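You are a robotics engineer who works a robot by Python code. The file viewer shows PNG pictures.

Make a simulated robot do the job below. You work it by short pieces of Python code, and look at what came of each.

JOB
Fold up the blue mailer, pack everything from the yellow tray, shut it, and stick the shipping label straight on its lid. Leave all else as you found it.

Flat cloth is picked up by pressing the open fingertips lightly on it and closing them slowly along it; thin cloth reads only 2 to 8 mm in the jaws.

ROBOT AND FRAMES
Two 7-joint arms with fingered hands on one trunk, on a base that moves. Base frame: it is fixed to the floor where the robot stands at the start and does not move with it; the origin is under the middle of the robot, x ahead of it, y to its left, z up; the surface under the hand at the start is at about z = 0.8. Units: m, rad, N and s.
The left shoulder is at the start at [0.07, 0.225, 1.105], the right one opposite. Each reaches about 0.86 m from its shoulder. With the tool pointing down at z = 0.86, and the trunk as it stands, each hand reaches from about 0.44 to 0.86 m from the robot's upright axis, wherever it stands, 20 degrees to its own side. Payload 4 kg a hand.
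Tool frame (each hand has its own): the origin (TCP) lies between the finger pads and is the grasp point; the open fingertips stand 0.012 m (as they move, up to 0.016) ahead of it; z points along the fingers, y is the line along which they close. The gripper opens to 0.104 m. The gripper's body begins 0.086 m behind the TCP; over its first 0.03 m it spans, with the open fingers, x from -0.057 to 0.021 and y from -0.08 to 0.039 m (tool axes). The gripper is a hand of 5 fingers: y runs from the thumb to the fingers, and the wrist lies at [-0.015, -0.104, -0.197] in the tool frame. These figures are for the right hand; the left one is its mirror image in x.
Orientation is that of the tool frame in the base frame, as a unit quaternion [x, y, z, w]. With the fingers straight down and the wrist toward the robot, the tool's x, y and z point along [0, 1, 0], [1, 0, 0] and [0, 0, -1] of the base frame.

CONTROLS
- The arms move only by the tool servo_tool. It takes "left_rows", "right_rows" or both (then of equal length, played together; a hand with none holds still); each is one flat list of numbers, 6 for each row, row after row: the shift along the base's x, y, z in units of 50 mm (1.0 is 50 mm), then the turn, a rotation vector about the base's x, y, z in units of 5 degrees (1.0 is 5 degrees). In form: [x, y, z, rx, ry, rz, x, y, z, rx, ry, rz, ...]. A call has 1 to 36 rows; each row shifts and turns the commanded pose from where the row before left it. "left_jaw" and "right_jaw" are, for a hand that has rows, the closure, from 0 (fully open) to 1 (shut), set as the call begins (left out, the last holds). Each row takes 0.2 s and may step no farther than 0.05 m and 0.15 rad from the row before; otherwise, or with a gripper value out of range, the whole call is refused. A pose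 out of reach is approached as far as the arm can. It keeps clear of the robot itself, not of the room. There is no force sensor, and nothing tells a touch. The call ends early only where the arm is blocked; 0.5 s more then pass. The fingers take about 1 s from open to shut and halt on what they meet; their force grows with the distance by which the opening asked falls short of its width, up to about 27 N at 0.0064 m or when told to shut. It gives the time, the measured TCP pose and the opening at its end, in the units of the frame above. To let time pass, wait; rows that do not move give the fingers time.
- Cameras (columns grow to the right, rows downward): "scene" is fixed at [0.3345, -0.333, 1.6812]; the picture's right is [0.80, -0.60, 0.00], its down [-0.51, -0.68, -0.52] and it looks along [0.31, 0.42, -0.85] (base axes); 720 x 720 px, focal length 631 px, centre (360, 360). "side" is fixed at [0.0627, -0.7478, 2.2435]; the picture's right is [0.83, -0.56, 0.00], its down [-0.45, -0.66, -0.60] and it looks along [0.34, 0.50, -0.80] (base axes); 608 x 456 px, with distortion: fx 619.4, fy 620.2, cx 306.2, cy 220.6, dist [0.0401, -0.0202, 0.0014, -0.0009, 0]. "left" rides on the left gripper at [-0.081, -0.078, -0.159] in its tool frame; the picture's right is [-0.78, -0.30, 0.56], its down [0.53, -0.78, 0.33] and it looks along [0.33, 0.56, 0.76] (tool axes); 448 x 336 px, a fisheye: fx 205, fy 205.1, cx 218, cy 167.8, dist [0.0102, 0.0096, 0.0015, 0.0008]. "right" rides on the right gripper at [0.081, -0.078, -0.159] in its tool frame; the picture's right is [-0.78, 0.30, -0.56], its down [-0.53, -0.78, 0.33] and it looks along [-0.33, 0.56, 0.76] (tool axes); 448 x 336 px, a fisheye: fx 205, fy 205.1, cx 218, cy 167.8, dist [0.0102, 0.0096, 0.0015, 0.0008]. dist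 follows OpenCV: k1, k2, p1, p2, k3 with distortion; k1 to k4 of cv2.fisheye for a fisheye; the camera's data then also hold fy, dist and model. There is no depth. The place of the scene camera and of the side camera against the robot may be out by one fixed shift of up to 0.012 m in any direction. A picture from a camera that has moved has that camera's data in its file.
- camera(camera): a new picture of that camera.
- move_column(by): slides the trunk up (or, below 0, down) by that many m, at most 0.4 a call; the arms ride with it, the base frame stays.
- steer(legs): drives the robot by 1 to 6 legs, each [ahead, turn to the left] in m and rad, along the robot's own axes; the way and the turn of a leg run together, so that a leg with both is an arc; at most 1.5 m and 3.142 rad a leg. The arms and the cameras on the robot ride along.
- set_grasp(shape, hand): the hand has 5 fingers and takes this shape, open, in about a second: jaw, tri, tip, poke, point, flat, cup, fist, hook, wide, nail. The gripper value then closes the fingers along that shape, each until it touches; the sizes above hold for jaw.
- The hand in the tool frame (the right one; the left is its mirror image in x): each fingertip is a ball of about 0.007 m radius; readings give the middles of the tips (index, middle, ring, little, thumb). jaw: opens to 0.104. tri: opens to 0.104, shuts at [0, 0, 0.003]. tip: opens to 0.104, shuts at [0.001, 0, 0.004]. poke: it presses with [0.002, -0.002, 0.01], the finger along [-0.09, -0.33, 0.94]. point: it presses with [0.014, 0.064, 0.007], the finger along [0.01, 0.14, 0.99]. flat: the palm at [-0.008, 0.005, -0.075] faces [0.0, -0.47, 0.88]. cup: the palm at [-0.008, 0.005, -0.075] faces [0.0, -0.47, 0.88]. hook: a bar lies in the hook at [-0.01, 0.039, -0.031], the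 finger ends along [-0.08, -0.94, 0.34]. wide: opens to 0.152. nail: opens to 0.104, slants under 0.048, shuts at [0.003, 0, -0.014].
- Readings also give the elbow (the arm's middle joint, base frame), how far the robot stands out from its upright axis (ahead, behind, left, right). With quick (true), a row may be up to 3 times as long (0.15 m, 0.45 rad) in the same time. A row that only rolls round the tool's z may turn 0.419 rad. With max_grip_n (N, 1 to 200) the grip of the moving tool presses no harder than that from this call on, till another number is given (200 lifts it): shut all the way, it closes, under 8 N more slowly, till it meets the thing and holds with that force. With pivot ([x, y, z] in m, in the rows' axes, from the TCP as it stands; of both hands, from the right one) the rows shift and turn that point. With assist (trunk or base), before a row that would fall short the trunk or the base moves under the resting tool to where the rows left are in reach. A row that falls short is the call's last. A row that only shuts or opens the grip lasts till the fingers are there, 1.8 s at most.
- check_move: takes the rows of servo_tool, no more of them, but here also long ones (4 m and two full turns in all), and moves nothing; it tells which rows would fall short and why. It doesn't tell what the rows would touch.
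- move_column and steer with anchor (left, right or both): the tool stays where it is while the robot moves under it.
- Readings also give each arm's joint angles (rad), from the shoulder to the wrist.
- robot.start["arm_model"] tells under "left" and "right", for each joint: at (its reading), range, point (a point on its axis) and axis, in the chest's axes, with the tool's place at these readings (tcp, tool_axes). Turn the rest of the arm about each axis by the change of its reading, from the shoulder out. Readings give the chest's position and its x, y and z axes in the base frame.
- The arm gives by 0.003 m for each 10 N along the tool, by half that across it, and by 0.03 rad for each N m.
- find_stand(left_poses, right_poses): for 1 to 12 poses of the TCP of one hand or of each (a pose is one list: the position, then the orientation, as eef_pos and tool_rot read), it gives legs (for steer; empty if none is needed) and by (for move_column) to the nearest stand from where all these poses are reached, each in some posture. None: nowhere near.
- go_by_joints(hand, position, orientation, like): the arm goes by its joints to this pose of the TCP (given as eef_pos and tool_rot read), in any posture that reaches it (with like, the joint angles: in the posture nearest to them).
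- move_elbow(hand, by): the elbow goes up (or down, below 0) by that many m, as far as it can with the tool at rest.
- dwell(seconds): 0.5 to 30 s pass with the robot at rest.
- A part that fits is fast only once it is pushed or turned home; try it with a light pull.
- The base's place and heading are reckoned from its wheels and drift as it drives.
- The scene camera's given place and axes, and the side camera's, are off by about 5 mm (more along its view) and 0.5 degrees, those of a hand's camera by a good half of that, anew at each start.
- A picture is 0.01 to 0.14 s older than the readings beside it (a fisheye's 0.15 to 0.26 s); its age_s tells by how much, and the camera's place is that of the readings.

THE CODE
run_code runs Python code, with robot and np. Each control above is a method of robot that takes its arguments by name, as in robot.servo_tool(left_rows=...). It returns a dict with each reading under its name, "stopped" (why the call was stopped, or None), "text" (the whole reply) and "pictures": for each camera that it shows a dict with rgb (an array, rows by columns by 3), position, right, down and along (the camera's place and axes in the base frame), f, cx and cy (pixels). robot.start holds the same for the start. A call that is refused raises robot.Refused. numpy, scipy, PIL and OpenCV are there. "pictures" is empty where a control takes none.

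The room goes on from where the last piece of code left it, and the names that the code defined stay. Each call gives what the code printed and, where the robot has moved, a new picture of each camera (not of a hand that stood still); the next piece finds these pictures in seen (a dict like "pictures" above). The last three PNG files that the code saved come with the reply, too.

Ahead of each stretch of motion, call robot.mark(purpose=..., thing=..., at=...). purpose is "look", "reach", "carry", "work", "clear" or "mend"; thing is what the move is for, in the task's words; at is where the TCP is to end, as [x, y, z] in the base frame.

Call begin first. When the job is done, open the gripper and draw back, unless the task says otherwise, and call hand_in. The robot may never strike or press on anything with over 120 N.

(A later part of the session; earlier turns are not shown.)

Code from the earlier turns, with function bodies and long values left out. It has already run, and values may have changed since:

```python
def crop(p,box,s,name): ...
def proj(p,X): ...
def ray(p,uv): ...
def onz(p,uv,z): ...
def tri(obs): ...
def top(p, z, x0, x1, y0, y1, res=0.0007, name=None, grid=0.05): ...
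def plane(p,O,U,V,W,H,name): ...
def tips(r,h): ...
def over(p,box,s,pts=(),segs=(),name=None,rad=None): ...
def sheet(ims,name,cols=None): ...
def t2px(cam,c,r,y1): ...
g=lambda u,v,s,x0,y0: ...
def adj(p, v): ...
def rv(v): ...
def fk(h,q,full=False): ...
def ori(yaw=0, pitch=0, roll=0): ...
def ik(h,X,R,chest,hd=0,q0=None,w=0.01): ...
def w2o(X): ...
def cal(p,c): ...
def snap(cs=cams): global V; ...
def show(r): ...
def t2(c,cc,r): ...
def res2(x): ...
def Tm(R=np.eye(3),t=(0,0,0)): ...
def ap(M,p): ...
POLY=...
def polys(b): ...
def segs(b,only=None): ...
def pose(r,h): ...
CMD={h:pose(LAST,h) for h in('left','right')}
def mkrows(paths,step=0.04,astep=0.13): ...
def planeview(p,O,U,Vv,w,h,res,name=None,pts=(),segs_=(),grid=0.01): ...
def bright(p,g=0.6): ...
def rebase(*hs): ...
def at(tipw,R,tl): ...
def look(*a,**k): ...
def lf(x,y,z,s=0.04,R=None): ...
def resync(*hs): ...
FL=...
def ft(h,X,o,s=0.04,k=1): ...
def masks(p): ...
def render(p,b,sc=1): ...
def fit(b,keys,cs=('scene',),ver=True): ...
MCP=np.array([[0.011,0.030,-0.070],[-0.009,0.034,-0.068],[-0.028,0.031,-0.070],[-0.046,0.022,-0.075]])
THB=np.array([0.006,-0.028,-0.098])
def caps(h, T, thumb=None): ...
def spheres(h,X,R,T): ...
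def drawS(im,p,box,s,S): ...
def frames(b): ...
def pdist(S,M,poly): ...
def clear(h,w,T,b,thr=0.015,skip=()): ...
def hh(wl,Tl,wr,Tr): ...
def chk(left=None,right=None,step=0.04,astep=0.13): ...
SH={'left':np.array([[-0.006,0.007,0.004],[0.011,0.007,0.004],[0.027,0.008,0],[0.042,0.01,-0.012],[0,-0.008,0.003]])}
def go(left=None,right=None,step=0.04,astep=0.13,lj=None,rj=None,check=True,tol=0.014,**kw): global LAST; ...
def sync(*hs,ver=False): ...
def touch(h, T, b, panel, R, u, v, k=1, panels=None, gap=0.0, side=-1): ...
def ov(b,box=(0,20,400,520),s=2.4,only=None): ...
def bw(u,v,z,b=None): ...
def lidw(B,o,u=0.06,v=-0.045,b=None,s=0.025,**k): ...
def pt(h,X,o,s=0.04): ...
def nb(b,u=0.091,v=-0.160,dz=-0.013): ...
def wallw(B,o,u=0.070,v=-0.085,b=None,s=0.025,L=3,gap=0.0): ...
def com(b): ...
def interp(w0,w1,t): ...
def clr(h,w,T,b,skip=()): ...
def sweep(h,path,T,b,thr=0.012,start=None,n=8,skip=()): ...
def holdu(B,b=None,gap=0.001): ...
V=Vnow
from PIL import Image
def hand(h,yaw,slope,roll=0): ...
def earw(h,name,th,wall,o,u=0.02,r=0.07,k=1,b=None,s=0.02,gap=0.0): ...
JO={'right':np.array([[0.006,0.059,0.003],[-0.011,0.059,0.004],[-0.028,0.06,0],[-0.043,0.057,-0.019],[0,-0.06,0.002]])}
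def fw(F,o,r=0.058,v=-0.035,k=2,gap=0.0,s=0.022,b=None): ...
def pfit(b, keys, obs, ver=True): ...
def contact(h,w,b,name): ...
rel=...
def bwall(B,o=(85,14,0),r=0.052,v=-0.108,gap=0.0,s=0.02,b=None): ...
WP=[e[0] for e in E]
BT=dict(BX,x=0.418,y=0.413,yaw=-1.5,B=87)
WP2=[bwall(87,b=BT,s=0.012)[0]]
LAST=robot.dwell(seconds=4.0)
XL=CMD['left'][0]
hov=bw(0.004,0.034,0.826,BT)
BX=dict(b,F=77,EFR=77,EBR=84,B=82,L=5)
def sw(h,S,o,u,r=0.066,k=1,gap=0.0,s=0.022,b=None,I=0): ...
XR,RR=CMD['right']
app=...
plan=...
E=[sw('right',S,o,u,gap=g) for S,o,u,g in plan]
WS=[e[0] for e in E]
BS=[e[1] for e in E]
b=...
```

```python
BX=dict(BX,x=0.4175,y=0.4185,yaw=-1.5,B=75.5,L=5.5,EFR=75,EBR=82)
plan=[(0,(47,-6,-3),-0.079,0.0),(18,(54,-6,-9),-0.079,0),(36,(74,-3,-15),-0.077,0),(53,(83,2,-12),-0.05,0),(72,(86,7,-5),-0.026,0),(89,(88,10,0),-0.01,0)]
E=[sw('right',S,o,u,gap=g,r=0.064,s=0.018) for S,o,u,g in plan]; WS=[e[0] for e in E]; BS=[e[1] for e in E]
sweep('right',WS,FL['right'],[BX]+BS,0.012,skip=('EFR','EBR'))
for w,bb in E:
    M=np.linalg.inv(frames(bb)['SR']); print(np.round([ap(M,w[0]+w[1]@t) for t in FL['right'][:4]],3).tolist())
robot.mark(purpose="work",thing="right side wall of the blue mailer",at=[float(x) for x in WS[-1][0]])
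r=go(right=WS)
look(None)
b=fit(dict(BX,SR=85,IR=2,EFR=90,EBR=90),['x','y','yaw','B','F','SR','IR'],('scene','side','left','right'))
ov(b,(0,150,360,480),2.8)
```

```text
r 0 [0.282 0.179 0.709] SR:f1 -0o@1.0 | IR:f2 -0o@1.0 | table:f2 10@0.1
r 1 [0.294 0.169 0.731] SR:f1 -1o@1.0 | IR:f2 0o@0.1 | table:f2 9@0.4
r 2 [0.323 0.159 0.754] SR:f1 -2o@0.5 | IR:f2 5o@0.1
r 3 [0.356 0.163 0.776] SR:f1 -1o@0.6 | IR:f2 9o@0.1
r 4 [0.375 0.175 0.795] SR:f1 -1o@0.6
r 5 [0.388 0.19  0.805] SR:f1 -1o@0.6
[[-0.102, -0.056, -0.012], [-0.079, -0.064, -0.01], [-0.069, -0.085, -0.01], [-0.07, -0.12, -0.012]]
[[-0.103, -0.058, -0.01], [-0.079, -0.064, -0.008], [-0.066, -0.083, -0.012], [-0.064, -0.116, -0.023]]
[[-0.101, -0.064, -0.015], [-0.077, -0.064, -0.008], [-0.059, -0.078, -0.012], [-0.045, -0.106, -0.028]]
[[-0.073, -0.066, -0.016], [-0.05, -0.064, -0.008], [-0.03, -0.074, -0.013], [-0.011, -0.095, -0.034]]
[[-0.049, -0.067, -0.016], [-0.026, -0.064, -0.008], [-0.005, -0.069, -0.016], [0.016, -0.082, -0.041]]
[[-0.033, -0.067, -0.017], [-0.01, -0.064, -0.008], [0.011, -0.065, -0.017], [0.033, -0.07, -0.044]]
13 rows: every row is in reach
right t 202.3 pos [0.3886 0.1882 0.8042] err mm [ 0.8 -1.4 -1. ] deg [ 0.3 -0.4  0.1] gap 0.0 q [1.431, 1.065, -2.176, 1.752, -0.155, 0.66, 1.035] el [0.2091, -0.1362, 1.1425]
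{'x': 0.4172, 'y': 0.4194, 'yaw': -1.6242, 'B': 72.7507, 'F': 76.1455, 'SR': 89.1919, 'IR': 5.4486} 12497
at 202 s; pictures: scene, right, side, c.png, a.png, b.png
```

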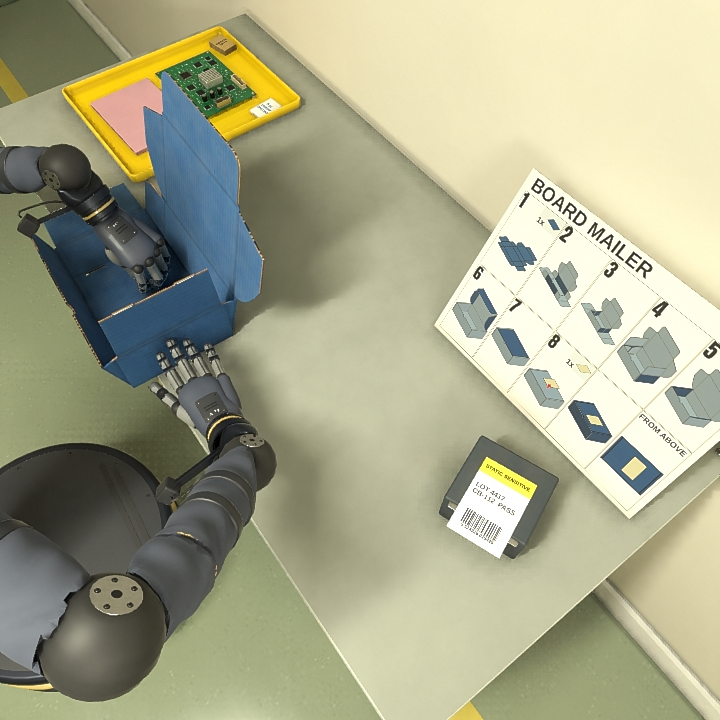

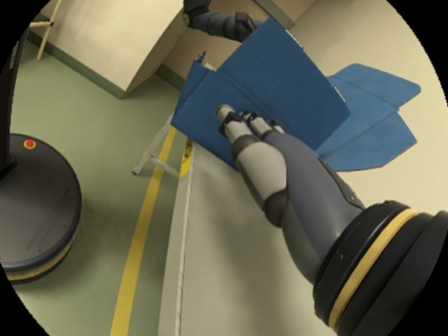

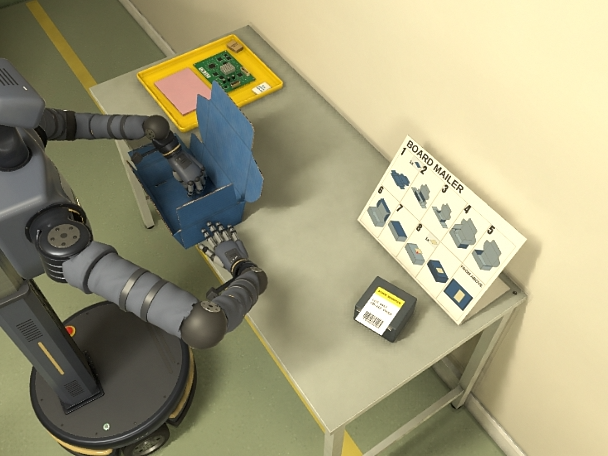

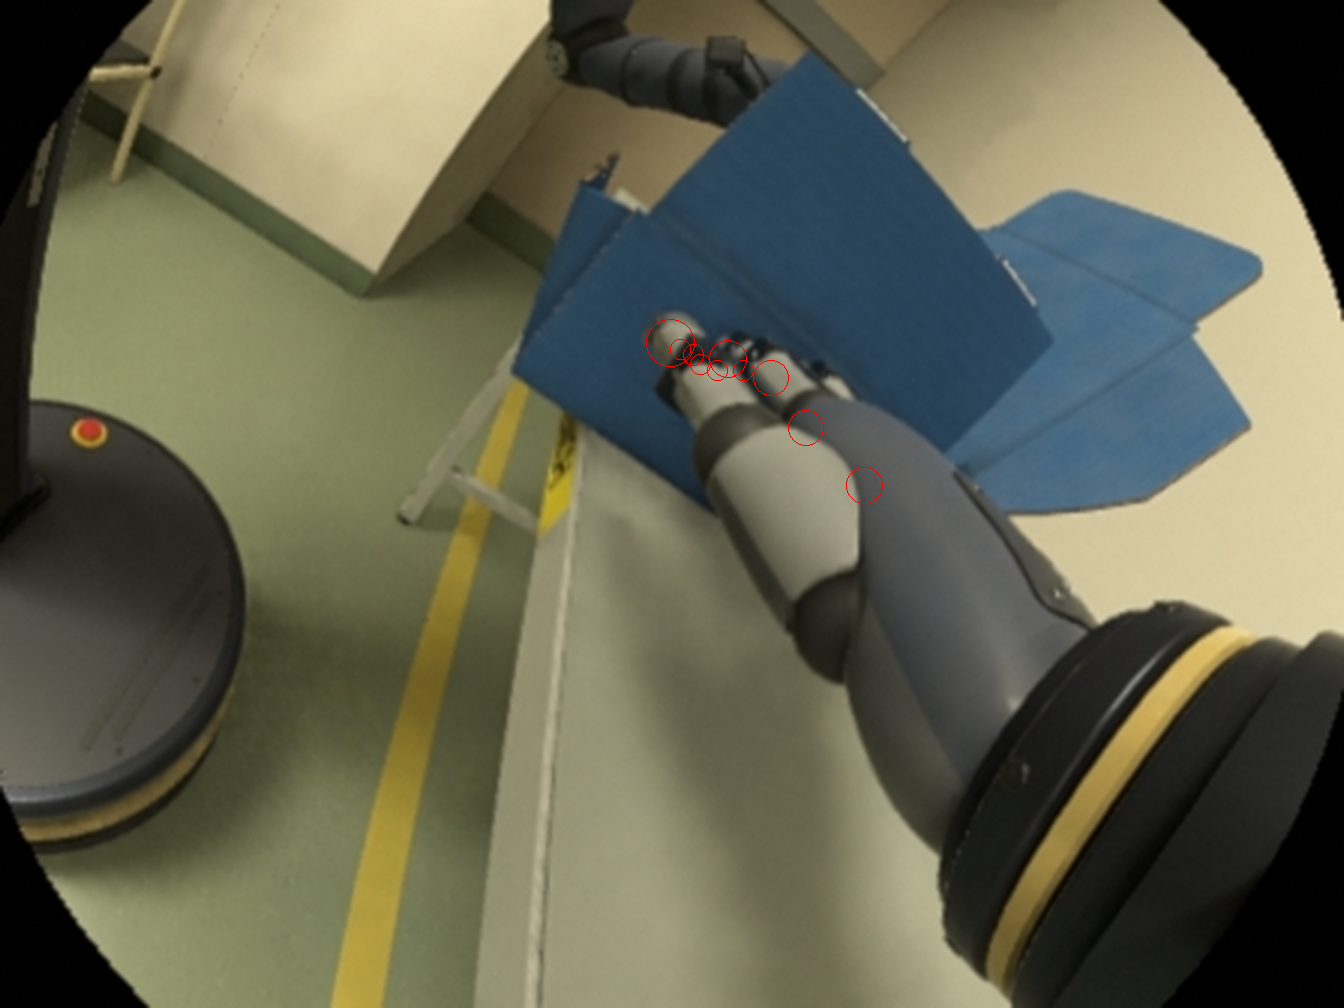

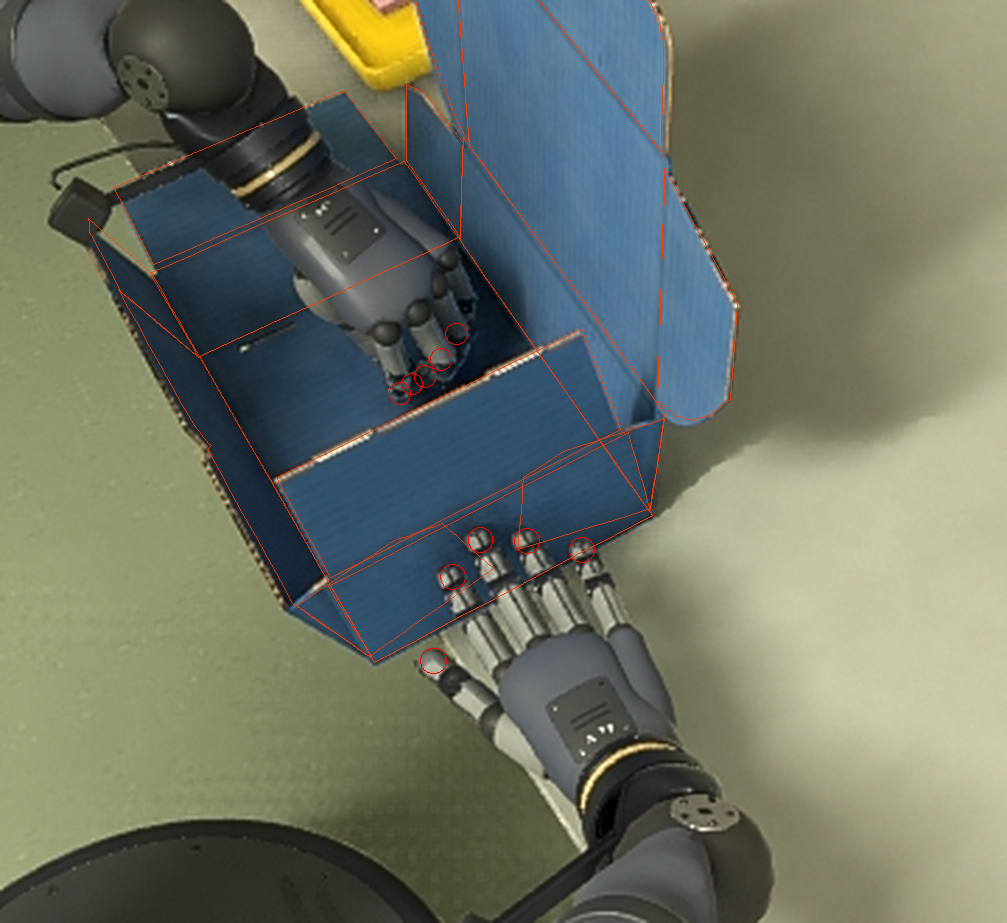

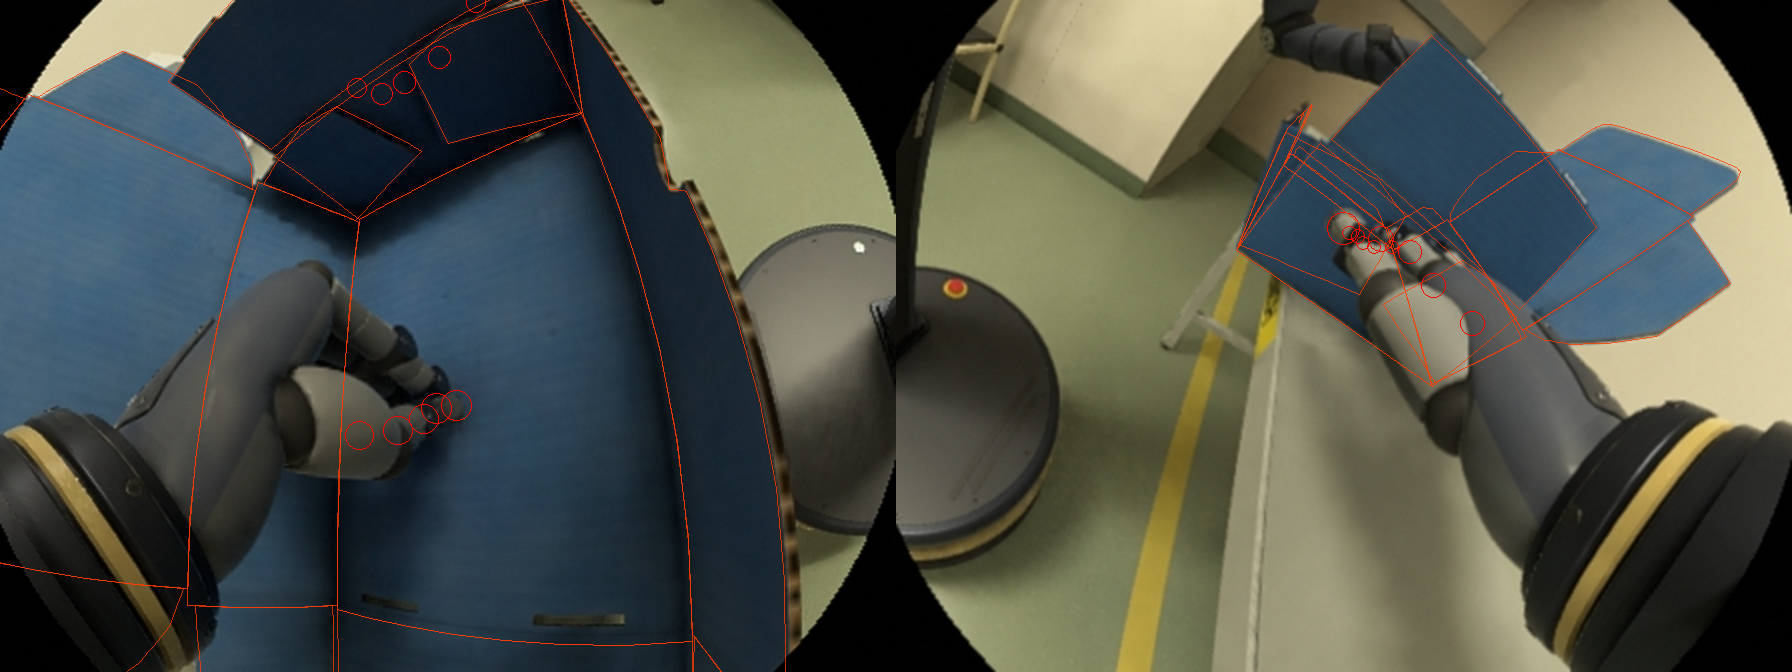

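```python
BX=dict(b,B=73,F=76,SR=90,IR=5,EFR=90,EBR=90,y=0.4188)
def JT(h,c): return JO[h]*(1-c)+np.array(SH[h])*c
def rollpose(h,S,phi,r,zt=None,pitch=None,u=-0.012,b=None,yaw=90,off=0.0105):
    sg=-1 if h=='right' else 1; nm='SR' if h=='right' else 'SL'; ni='I'+nm[1]
    b=dict(b or BX); b[nm]=S; b[ni]=phi; G=frames(b); Fi=np.linalg.inv(G['floor'])
    Pf=ap(Fi,ap(G[ni],(0,sg*r,-off)))[1:]; Pf[0]*=-sg       # (inward, up)
    if pitch is None:
        Pt=ap(Fi,ap(G[nm],(0,sg*zt,-0.0105)))[1:]; Pt[0]*=-sg
        d=Pf-Pt; sp=np.linalg.norm(d); pitch=np.degrees(np.arctan2(d[1],d[0]))+np.degrees(0.002/sp); c=float(np.clip(1-(sp-0.015)/0.104,0,1))
    else: c=0.0
    R=ori(b['yaw']-sg*yaw,pitch); T=JT(h,c)
    X=ap(G['floor'],(u+0.011,-sg*Pf[0],Pf[1]))-R@T[1]
    return (X,R,0.02),c,b,pitch
RP=[rollpose('right',70,5,0.035,pitch=30),rollpose('right',89,12,0.055,pitch=35),rollpose('right',91,45,0.062,pitch=41),rollpose('right',90.5,74,0.066,zt=0.026),rollpose('right',90,105,0.058,zt=0.035),rollpose('right',90,132,0.055,zt=0.039),rollpose('right',90,157,0.052,zt=0.038),rollpose('right',90,180,0.05,zt=0.036)]
for w,c,bb,p in RP: print(np.round(w[0],3),'c %.2f pitch %.0f'%(c,p),clear('right',w,JT('right',c),bb,0.012),'|',hh(pose(LAST,'left'),SH['left'],w,JT('right',c)),'|L',clear('left',pose(LAST,'left'),SH['left'],bb,0.03,skip=('floor','B','L')))
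print(clear('right',RP[0][0],FL['right'],dict(BX,SR=84),0.02))
chk(right=[x[0] for x in RP])
```

```text
[0.398 0.182 0.891] c 0.00 pitch 30 IR:f1 2o | palm-f1 165 |L table:th 2
[0.4   0.233 0.917] c 0.00 pitch 35 IR:f1 2o | palm-f1 128 |L table:th 2
[0.401 0.279 0.906] c 0.00 pitch 41 IR:f1 2o | palm-f1 88 |L table:th 2
[0.402 0.31  0.875] c 0.01 pitch 51 EFR:th 3o | SR:th 1o | IR:f1 2o | palm-f1 56 |L table:th 2
[0.402 0.31  0.863] c 0.30 pitch 34 EFR:th 3o | SR:th 0o | IR:f1 2o | palm-f1 49 |L table:th 2
[0.402 0.306 0.852] c 0.51 pitch 18 EFR:th 3o | SR:th 0o | IR:f1 2o | palm-f1 49 |L table:th 2
[0.402 0.297 0.844] c 0.70 pitch 7 EFR:th 3o | SR:th 0o | IR:f1 2o | palm-f1 52 |L table:th 2
[0.401 0.288 0.839] c 0.89 pitch 1 EFR:th 4o | EBR:f2 6i | SR:th 1o | IR:f0 2o | palm-f1 66 |L table:th 2
IR:f1 3o
23 rows: every row is in reach
at 202 s; pictures: scene, side
```

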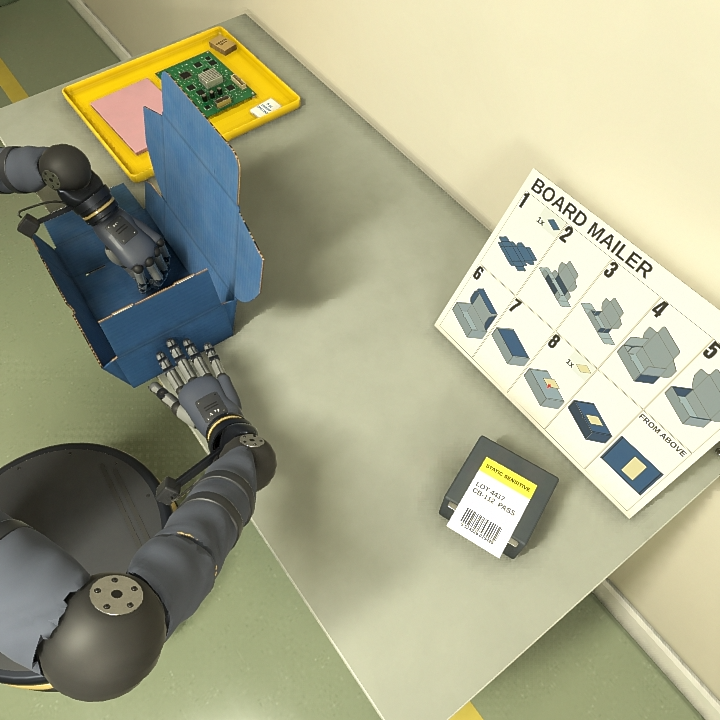

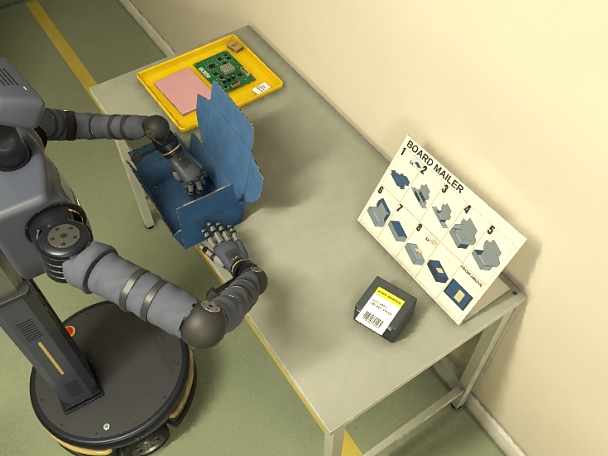

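```python
RP[1]=rollpose('right',89,12,0.055,pitch=36); RP[2]=rollpose('right',91,46,0.062,pitch=42); RP[3]=rollpose('right',90.5,80,0.066,zt=0.028)
print([(round(x[1],2),round(x[3])) for x in RP])
robot.mark(purpose="work",thing="right inner wall of the blue mailer",at=[float(x) for x in RP[-1][0][0]])
X,R=CMD['right']
r=go(right=[(X+[0,-0.006,0.012],R,0.02),RP[0][0][:2]+(0.03,)])
LAST=robot.set_grasp(shape='jaw',hand='right')
r=go(right=[x[0] for x in RP[1:4]],rj=RP[3][1])
look(None)
b=fit(dict(BX,SR=90,IR=78),['x','y','yaw','B','F','SR','IR'],('scene','side','left','right'))
ov(b,(0,150,360,480),2.8)
Image.fromarray(np.clip((V['left']['rgb'][0:170,90:330]/255.)**0.5*300,0,255).astype('uint8')).resize((1200,850),Image.BICUBIC).save('c.png')
```

```text
[(0.0, 30), (0.0, 36), (0.0, 42), (0.05, 47), (0.3, 34), (0.51, 18), (0.7, 7), (0.89, 1)]
4 rows: every row is in reach
right t 204.3 pos [0.4005 0.1813 0.8897] err mm [ 2.  -0.5 -1.3] deg [ 0.3  0.  -0.3] gap 0.0 q [1.606, 1.154, -2.159, 1.81, -0.178, 0.808, 1.189] el [0.1869, -0.1478, 1.1693]
9 rows: every row is in reach
right t 208.2 pos [0.4027 0.3088 0.8748] err mm [ 0.5 -2.8  2.3] deg [ 0.9 -0.3 -0.3] gap 0.0959 q [1.206, 0.909, -1.888, 1.749, 0.171, 0.73, 0.827] el [0.241, -0.1103, 1.0923]
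{'x': 0.4165, 'y': 0.4172, 'yaw': -1.6959, 'B': 72.8754, 'F': 76.7481, 'SR': 104.445, 'IR': 53.5498} 15690
at 208 s; pictures: scene, right, side, a.png, b.png, c.png
```

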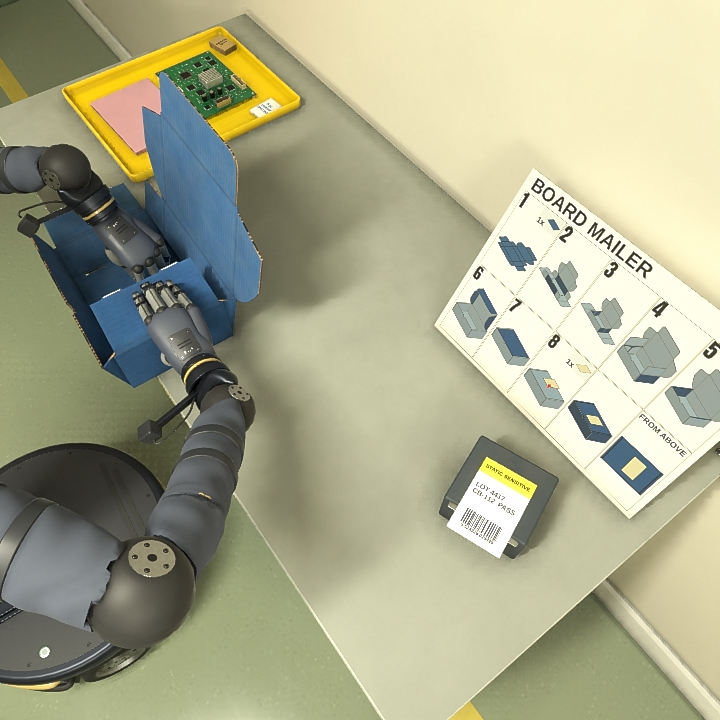

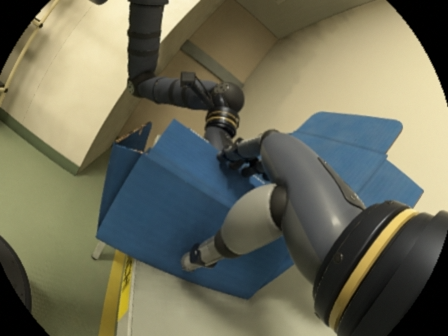

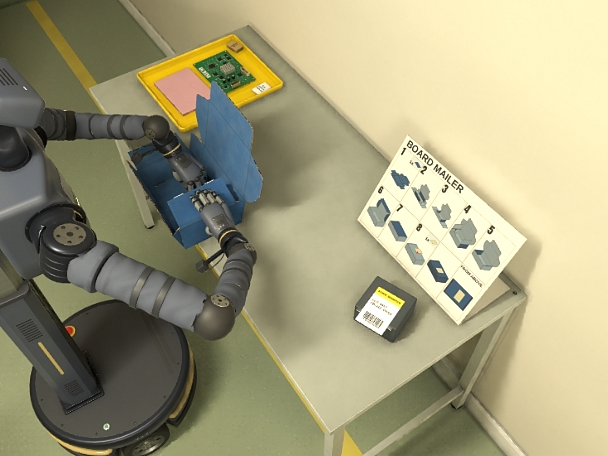

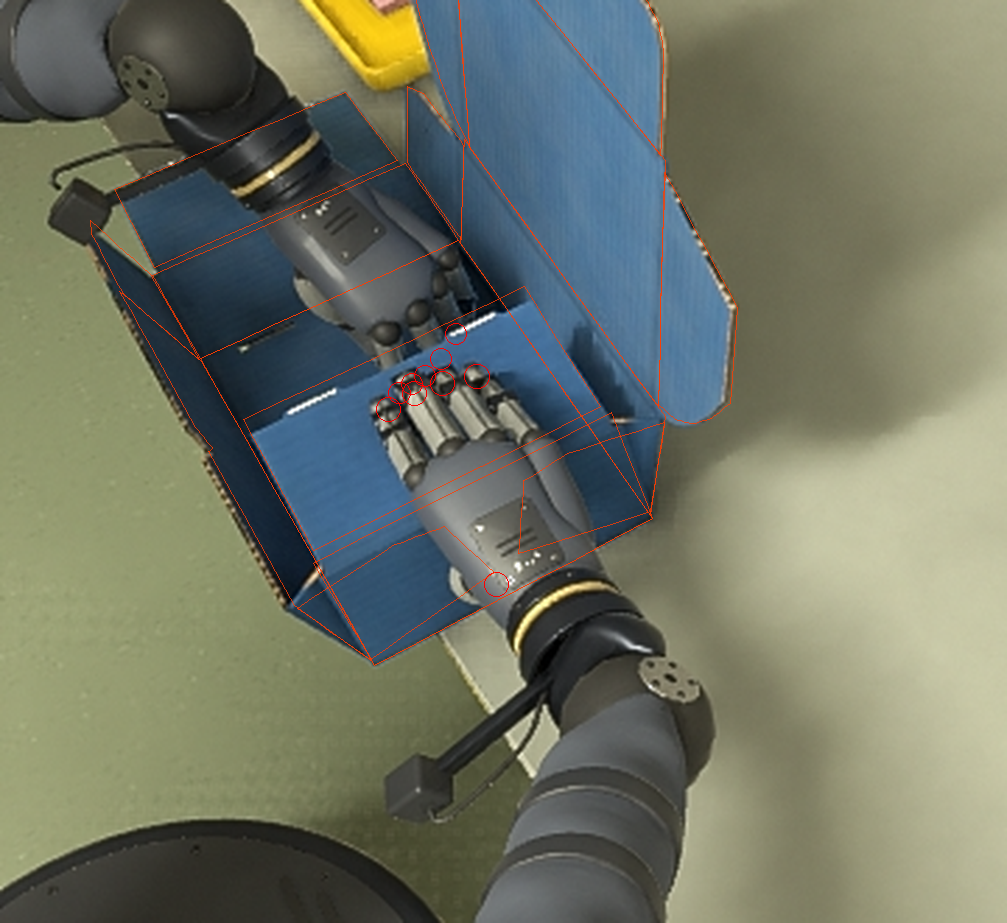

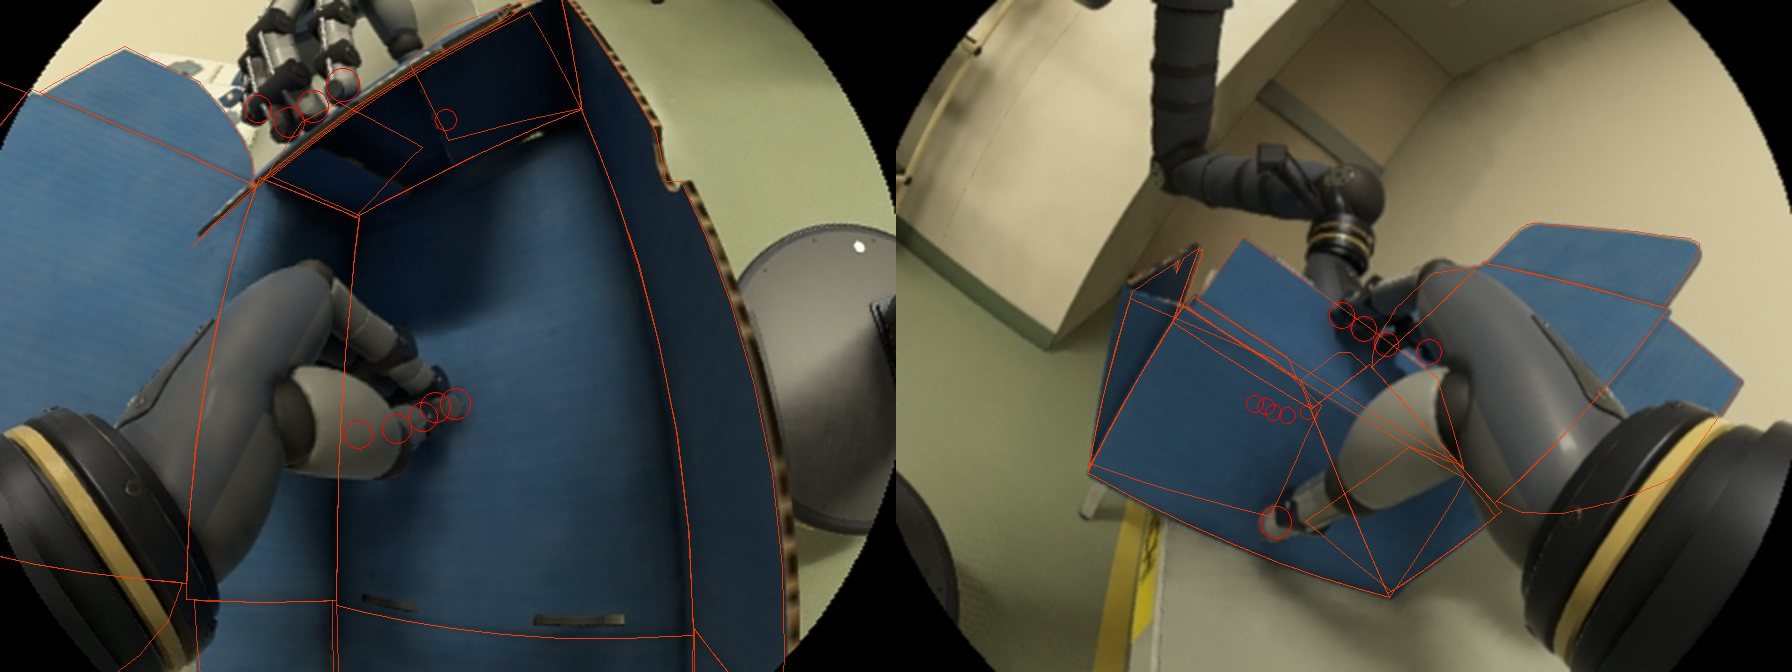

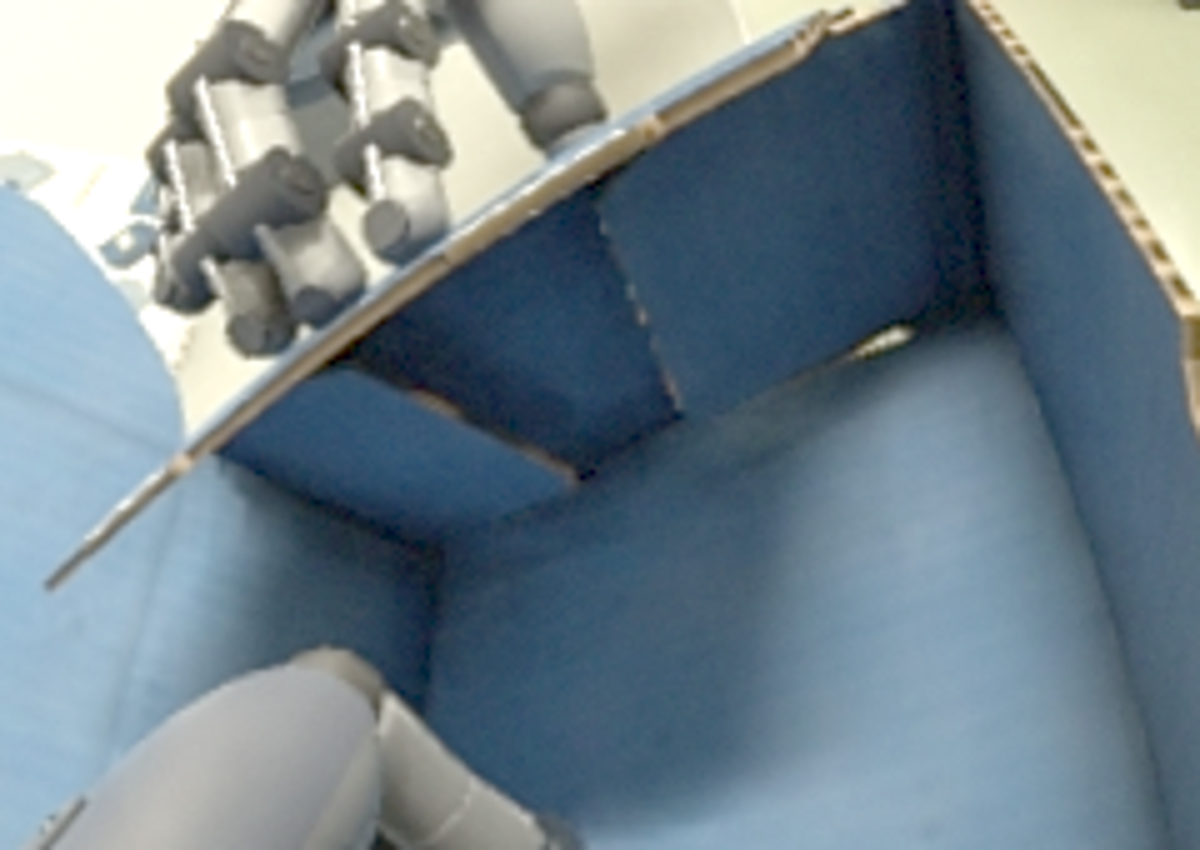

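```python
def bl(c='left',box=(90,0,330,170),s=5,name='c.png'):
    x0,y0,x1,y1=box; Image.fromarray(np.clip((V[c]['rgb'][y0:y1,x0:x1]/255.)**0.5*300,0,255).astype('uint8')).resize(((x1-x0)*s,(y1-y0)*s),Image.BICUBIC).save(name)
w,c,bb,p=RP[4]
r=go(right=[w[:2]+(0.005,)],rj=c,astep=0.08)
look(None)
b=fit(dict(BX,SR=94,IR=98,EBR=100,EFR=95),['x','y','B','F','SR','IR'],('scene','side','left','right'))
ov(b,(0,150,360,480),2.8); bl()
Fi=np.linalg.inv(frames(BX)['floor']); print(np.round([ap(Fi,t) for t in tips(LAST,'right')],3))
```

```text
3 rows: every row is in reach
right t 209.3 pos [0.4029 0.3075 0.8695] err mm [ 0.8 -2.3  6.7] deg [ 2.2 -0.7 -0.1] gap 0.0934 q [1.391, 0.894, -2.025, 1.833, 0.045, 0.552, 0.998] el [0.2522, -0.104, 1.1277]
{'x': 0.4169, 'y': 0.4179, 'B': 75.9016, 'F': 79.0839, 'SR': 94.1662, 'IR': 100.4973} 16173
[[-0.018 -0.065  0.098]
 [-0.001 -0.064  0.099]
 [ 0.016 -0.071  0.1  ]
 [ 0.031 -0.08   0.112]
 [-0.011 -0.144  0.037]]
at 212 s; pictures: scene, right, side, a.png, b.png, c.png
```

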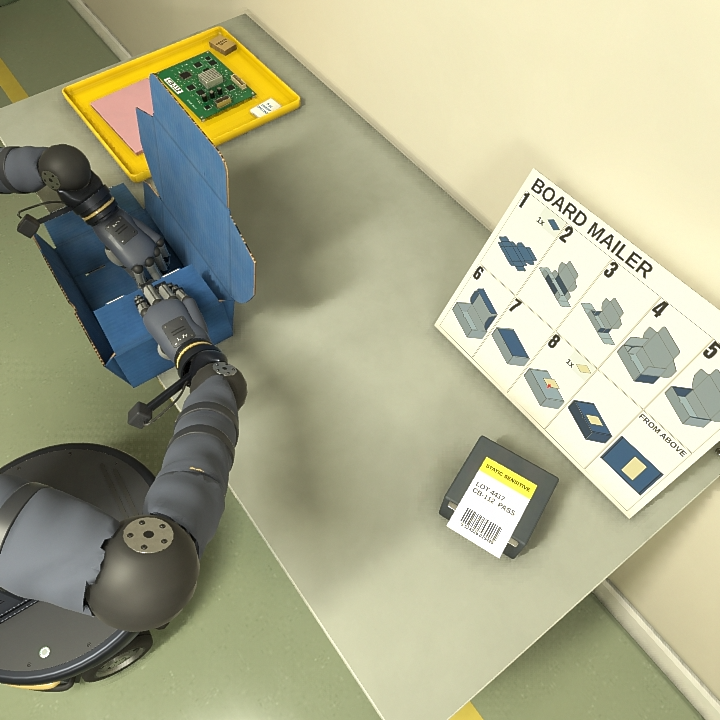

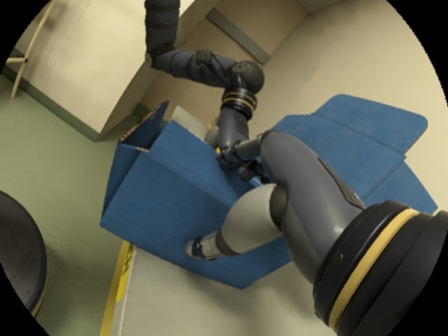

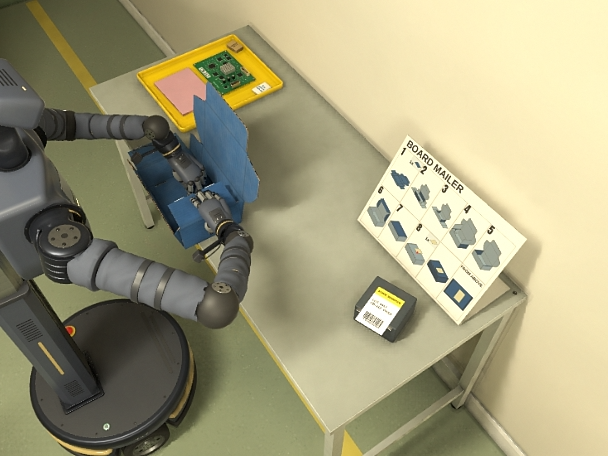

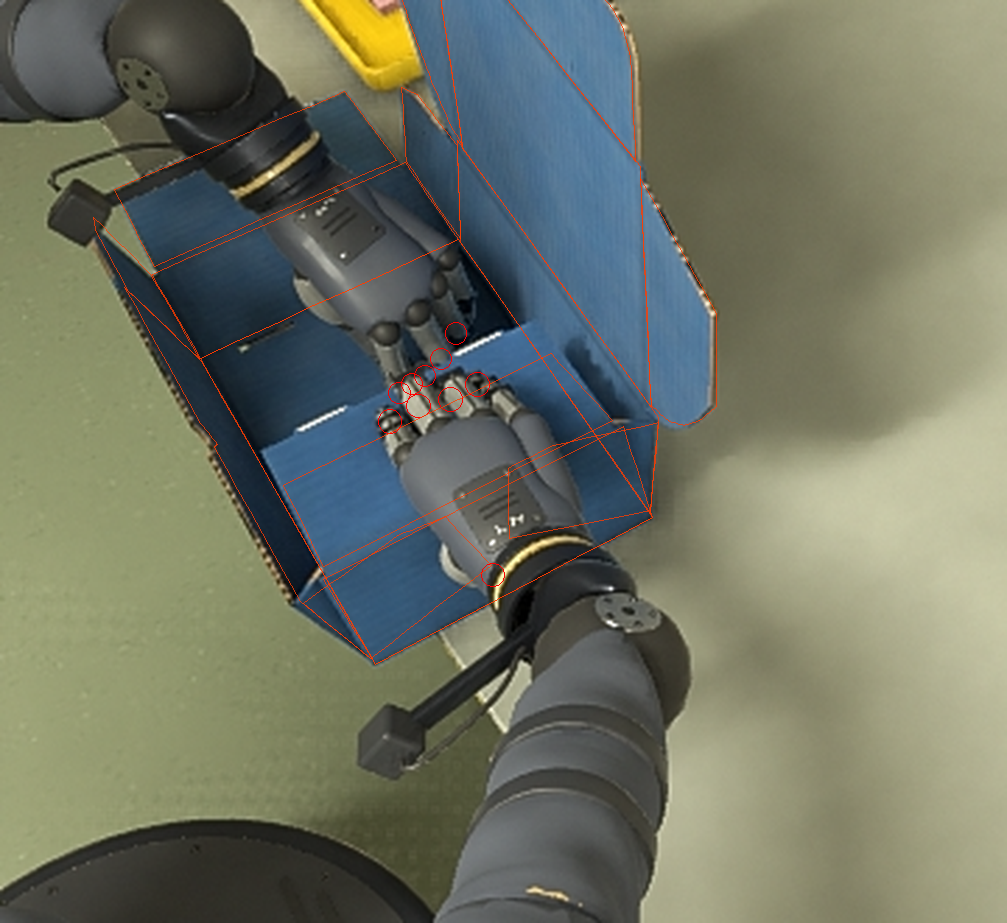

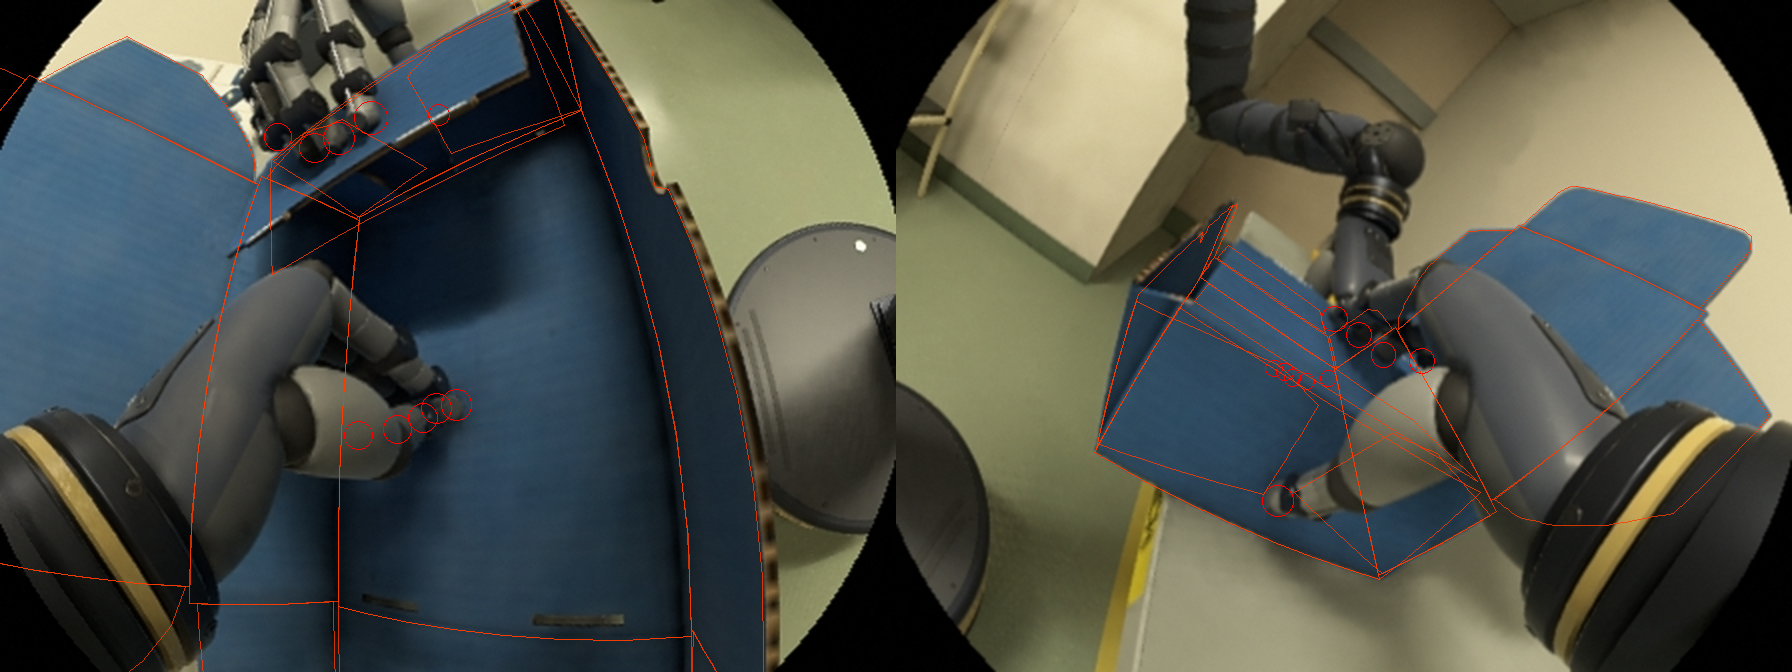

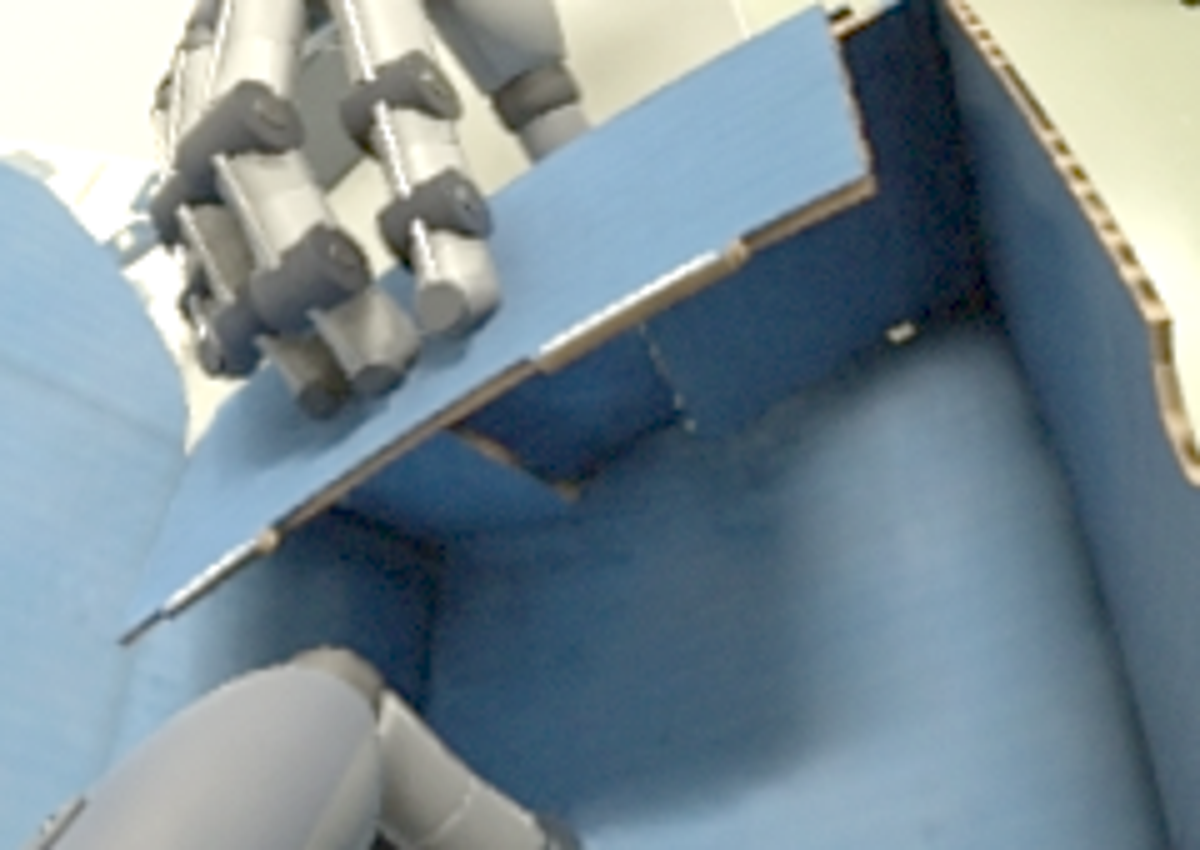

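```python
import inspect
look()
print(POLY)
print(RP)
print(LAST['text'])
Image.fromarray(V['scene']['rgb']).save('a.png')
crop(V['scene'],(120,130,400,410),3.5,'b.png') if 0 else bl('scene',(130,150,400,420),4,'b.png')
sheet([Image.fromarray(V[c]['rgb']).resize((896,672),Image.BICUBIC) for c in ('left','right')],'c.png')
```

```text
{'floor': [(-0.0896, -0.1345), (0.0896, -0.1345), (0.0896, 0.1345), (-0.0896, 0.1345)], 'F': [(0, -0.1315), (-0.082, -0.1315), (-0.082, -0.01), (-0.072, 0), (-0.082, 0.01), (-0.082, 0.1315), (0, 0.1315)], 'B': [(0, -0.1315), (0.0833, -0.1315), (0.0833, 0.1315), (0, 0.1315)], 'L': [(0, -0.123), (0.1764, -0.123), (0.1764, 0.123), (0, 0.123)], 'T': [(0, -0.1187), (0.062, -0.1187), (0.073, -0.113), (0.077, -0.103), (0.077, 0.103), (0.073, 0.113), (0.062, 0.1187), (0, 0.1187)], 'WR': [(0.002, 0), (0.009, -0.02), (0.024, -0.039), (0.046, -0.057), (0.075, -0.075), (0.143, -0.075), (0.169, 0)], 'EFR': [(-0.003, 0), (-0.003, -0.085), (-0.064, -0.085), (-0.076, -0.06), (-0.079, 0)], 'EBR': [(0.003, 0), (0.003, -0.085), (0.064, -0.085), (0.076, -0.06), (0.079, 0)], 'SR': [(-0.0896, 0), (-0.0896, -0.0845), (0.0896, -0.0845), (0.0896, 0)], 'IR': [(-0.086, 0), (-0.0835, -0.082), (0.0835, -0.082), (0.086, 0)], 'WL': [(0.002, 0), (0.009, 0.02), (0.024, 0.039), (0.046, 0.057), (0.075, 0.075), (0.143, 0.075), (0.169, 0)], 'EFL': [(-0.003, 0), (-0.003, 0.085), (-0.064, 0.085), (-0.076, 0.06), (-0.079, 0)], 'EBL': [(0.003, 0), (0.003, 0.085), (0.064, 0.085), (0.076, 0.06), (0.079, 0)], 'SL': [(-0.0896, 0), (-0.0896, 0.0845), (0.0896, 0.0845), (0.0896, 0)], 'IL': [(-0.086, 0), (-0.0835, 0.082), (0.0835, 0.082), (0.086, 0)]}
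[((array([0.3985, 0.1818, 0.891 ]), array([[-0.9996,  0.0245,  0.0142],
       [ 0.0283,  0.8657,  0.4998],
       [ 0.    ,  0.5   , -0.866 ]]), 0.02), 0.0, {'x': 0.417209334875643, 'y': 0.4188, 'yaw': -1.6241815990209199, 'z': 0.801, 'F': 76, 'B': 73, 'L': 5.5, 'T': 0, 'WR': 0, 'WL': 0, 'EFR': 90, 'EFL': 0, 'EBR': 90, 'EBL': 0, 'SR': 70, 'SL': 0, 'IR': 5, 'IL': 0, 'tilt': 0}, 30), ((array([0.4   , 0.2338, 0.9158]), array([[-0.9996,  0.0229,  0.0167],
       [ 0.0283,  0.8087,  0.5875],
       [ 0.    ,  0.5878, -0.809 ]]), 0.02), 0.0, {'x': 0.417209334875643, 'y': 0.4188, 'yaw': -1.6241815990209199, 'z': 0.801, 'F': 76, 'B': 73, 'L': 5.5, 'T': 0, 'WR': 0, 'WL': 0, 'EFR': 90, 'EFL': 0, 'EBR': 90, 'EBL': 0, 'SR': 89, 'SL': 0, 'IR': 12, 'IL': 0, 'tilt': 0}, 36), ((array([0.4013, 0.2802, 0.9042]), array([[-0.9996,  0.0211,  0.019 ],
       [ 0.0283,  0.7428,  0.6689],
       [ 0.    ,  0.6691, -0.7431]]), 0.02), 0.0, {'x': 0.417209334875643, 'y': 0.4188, 'yaw': -1.6241815990209199, 'z': 0.801, 'F': 76, 'B': 73, 'L': 5.5, 'T': 0, 'WR': 0, 'WL': 0, 'EFR': 90, 'EFL': 0, 'EBR': 90, 'EBL': 0, 'SR': 91, 'SL': 0, 'IR': 46, 'IL': 0, 'tilt': 0}, 42), ((array([0.4022, 0.3116, 0.8725]), array([[-0.9996,  0.0192,  0.0209],
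       [ 0.0283,  0.6763,  0.7361],
       [ 0.    ,  0.7364, -0.6766]]), 0.02), 0.05477252221377271, {'x': 0.417209334875643, 'y': 0.4188, 'yaw': -1.6241815990209199, 'z': 0.801, 'F': 76, 'B': 73, 'L': 5.5, 'T': 0, 'WR': 0, 'WL': 0, 'EFR': 90, 'EFL': 0, 'EBR': 90, 'EBL': 0, 'SR': 90.5, 'SL': 0, 'IR': 80, 'IL': 0, 'tilt': 0}, np.float64(47.42192318864104)), ((array([0.4021, 0.3098, 0.8628]), array([[-0.9996,  0.0234,  0.016 ],
       [ 0.0283,  0.8247,  0.5649],
       [ 0.    ,  0.5652, -0.825 ]]), 0.02), 0.29653306430028104, {'x': 0.417209334875643, 'y': 0.4188, 'yaw': -1.6241815990209199, 'z': 0.801, 'F': 76, 'B': 73, 'L': 5.5, 'T': 0, 'WR': 0, 'WL': 0, 'EFR': 90, 'EFL': 0, 'EBR': 90, 'EBL': 0, 'SR': 90, 'SL': 0, 'IR': 105, 'IL': 0, 'tilt': 0}, np.float64(34.412899729549025)), ((array([0.402 , 0.3056, 0.8524]), array([[-0.9996,  0.0269,  0.0089],
       [ 0.0283,  0.9495,  0.3125],
       [ 0.    ,  0.3126, -0.9499]]), 0.02), 0.5054727996402654, {'x': 0.417209334875643, 'y': 0.4188, 'yaw': -1.6241815990209199, 'z': 0.801, 'F': 76, 'B': 73, 'L': 5.5, 'T': 0, 'WR': 0, 'WL': 0, 'EFR': 90, 'EFL': 0, 'EBR': 90, 'EBL': 0, 'SR': 90, 'SL': 0, 'IR': 132, 'IL': 0, 'tilt': 0}, np.float64(18.218260809374133)), ((array([0.4018, 0.2974, 0.844 ]), array([[-0.9996,  0.0281,  0.0036],
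       [ 0.0283,  0.9915,  0.1269],
       [ 0.    ,  0.1269, -0.9919]]), 0.02), 0.6987431773338448, {'x': 0.417209334875643, 'y': 0.4188, 'yaw': -1.6241815990209199, 'z': 0.801, 'F': 76, 'B': 73, 'L': 5.5, 'T': 0, 'WR': 0, 'WL': 0, 'EFR': 90, 'EFL': 0, 'EBR': 90, 'EBL': 0, 'SR': 90, 'SL': 0, 'IR': 157, 'IL': 0, 'tilt': 0}, np.float64(7.293077462865391)), ((array([0.4015, 0.288 , 0.8393]), array([[-0.9996,  0.0283,  0.0005],
       [ 0.0283,  0.9994,  0.0186],
       [ 0.    ,  0.0186, -0.9998]]), 0.02), 0.8861351462695963, {'x': 0.417209334875643, 'y': 0.4188, 'yaw': -1.6241815990209199, 'z': 0.801, 'F': 76, 'B': 73, 'L': 5.5, 'T': 0, 'WR': 0, 'WL': 0, 'EFR': 90, 'EFL': 0, 'EBR': 90, 'EBL': 0, 'SR': 90, 'SL': 0, 'IR': 180, 'IL': 0, 'tilt': 0}, np.float64(1.0656118667534895))]
time_s: 209.3
left_eef_pos: [0.4262, 0.4479, 0.8127]
left_tool_rot: [0.988, 0.157, 0.006, 0.005]
left_finger_gap: 0.0001
left_shape: jaw
left_fingertips: [[-0.0062, -0.0009, 0.002], [0.0126, 0.0021, 0.0022], [0.0271, 0.0026, -0.0003], [0.0425, 0.0049, -0.0118], [0.0028, 0.0019, -0.0004]]
left_joint angles: [0.443, 0.658, -0.717, 2.009, 1.028, -1.216, -0.356]
left_elbow: [0.2116, 0.7859, 0.9404]
right_eef_pos: [0.4029, 0.3075, 0.8695]
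right_tool_rot: [0.013, 0.949, 0.314, 0.01]
right_finger_gap: 0.0934
right_shape: jaw
right_fingertips: [[0.0068, 0.0556, 0.0042], [-0.0105, 0.0563, 0.0038], [-0.0273, 0.0513, -0.0002], [-0.0426, 0.0511, -0.0158], [-0.0001, -0.0451, 0.0058]]
right_joint angles: [1.391, 0.894, -2.025, 1.833, 0.045, 0.552, 0.998]
right_elbow: [0.2522, -0.104, 1.1277]
right joints allow a turn about the tool's z of: [3.316, -4.363]
trunk travel left (down, up): [-0.67, 0.27]
robot x, y, heading: [-0.0079, 0.3787, -0.051]
stands out: [0.496, 0.27, 0.493, 0.55]
chest position: [-0.0111, 0.3785, 1.1747]
chest axes: [[0.9988, -0.0492, 0.0027], [0.0492, 0.9988, 0.0021], [-0.0028, -0.0019, 1.0]]
at 216 s; pictures: a.png, b.png, c.png
```

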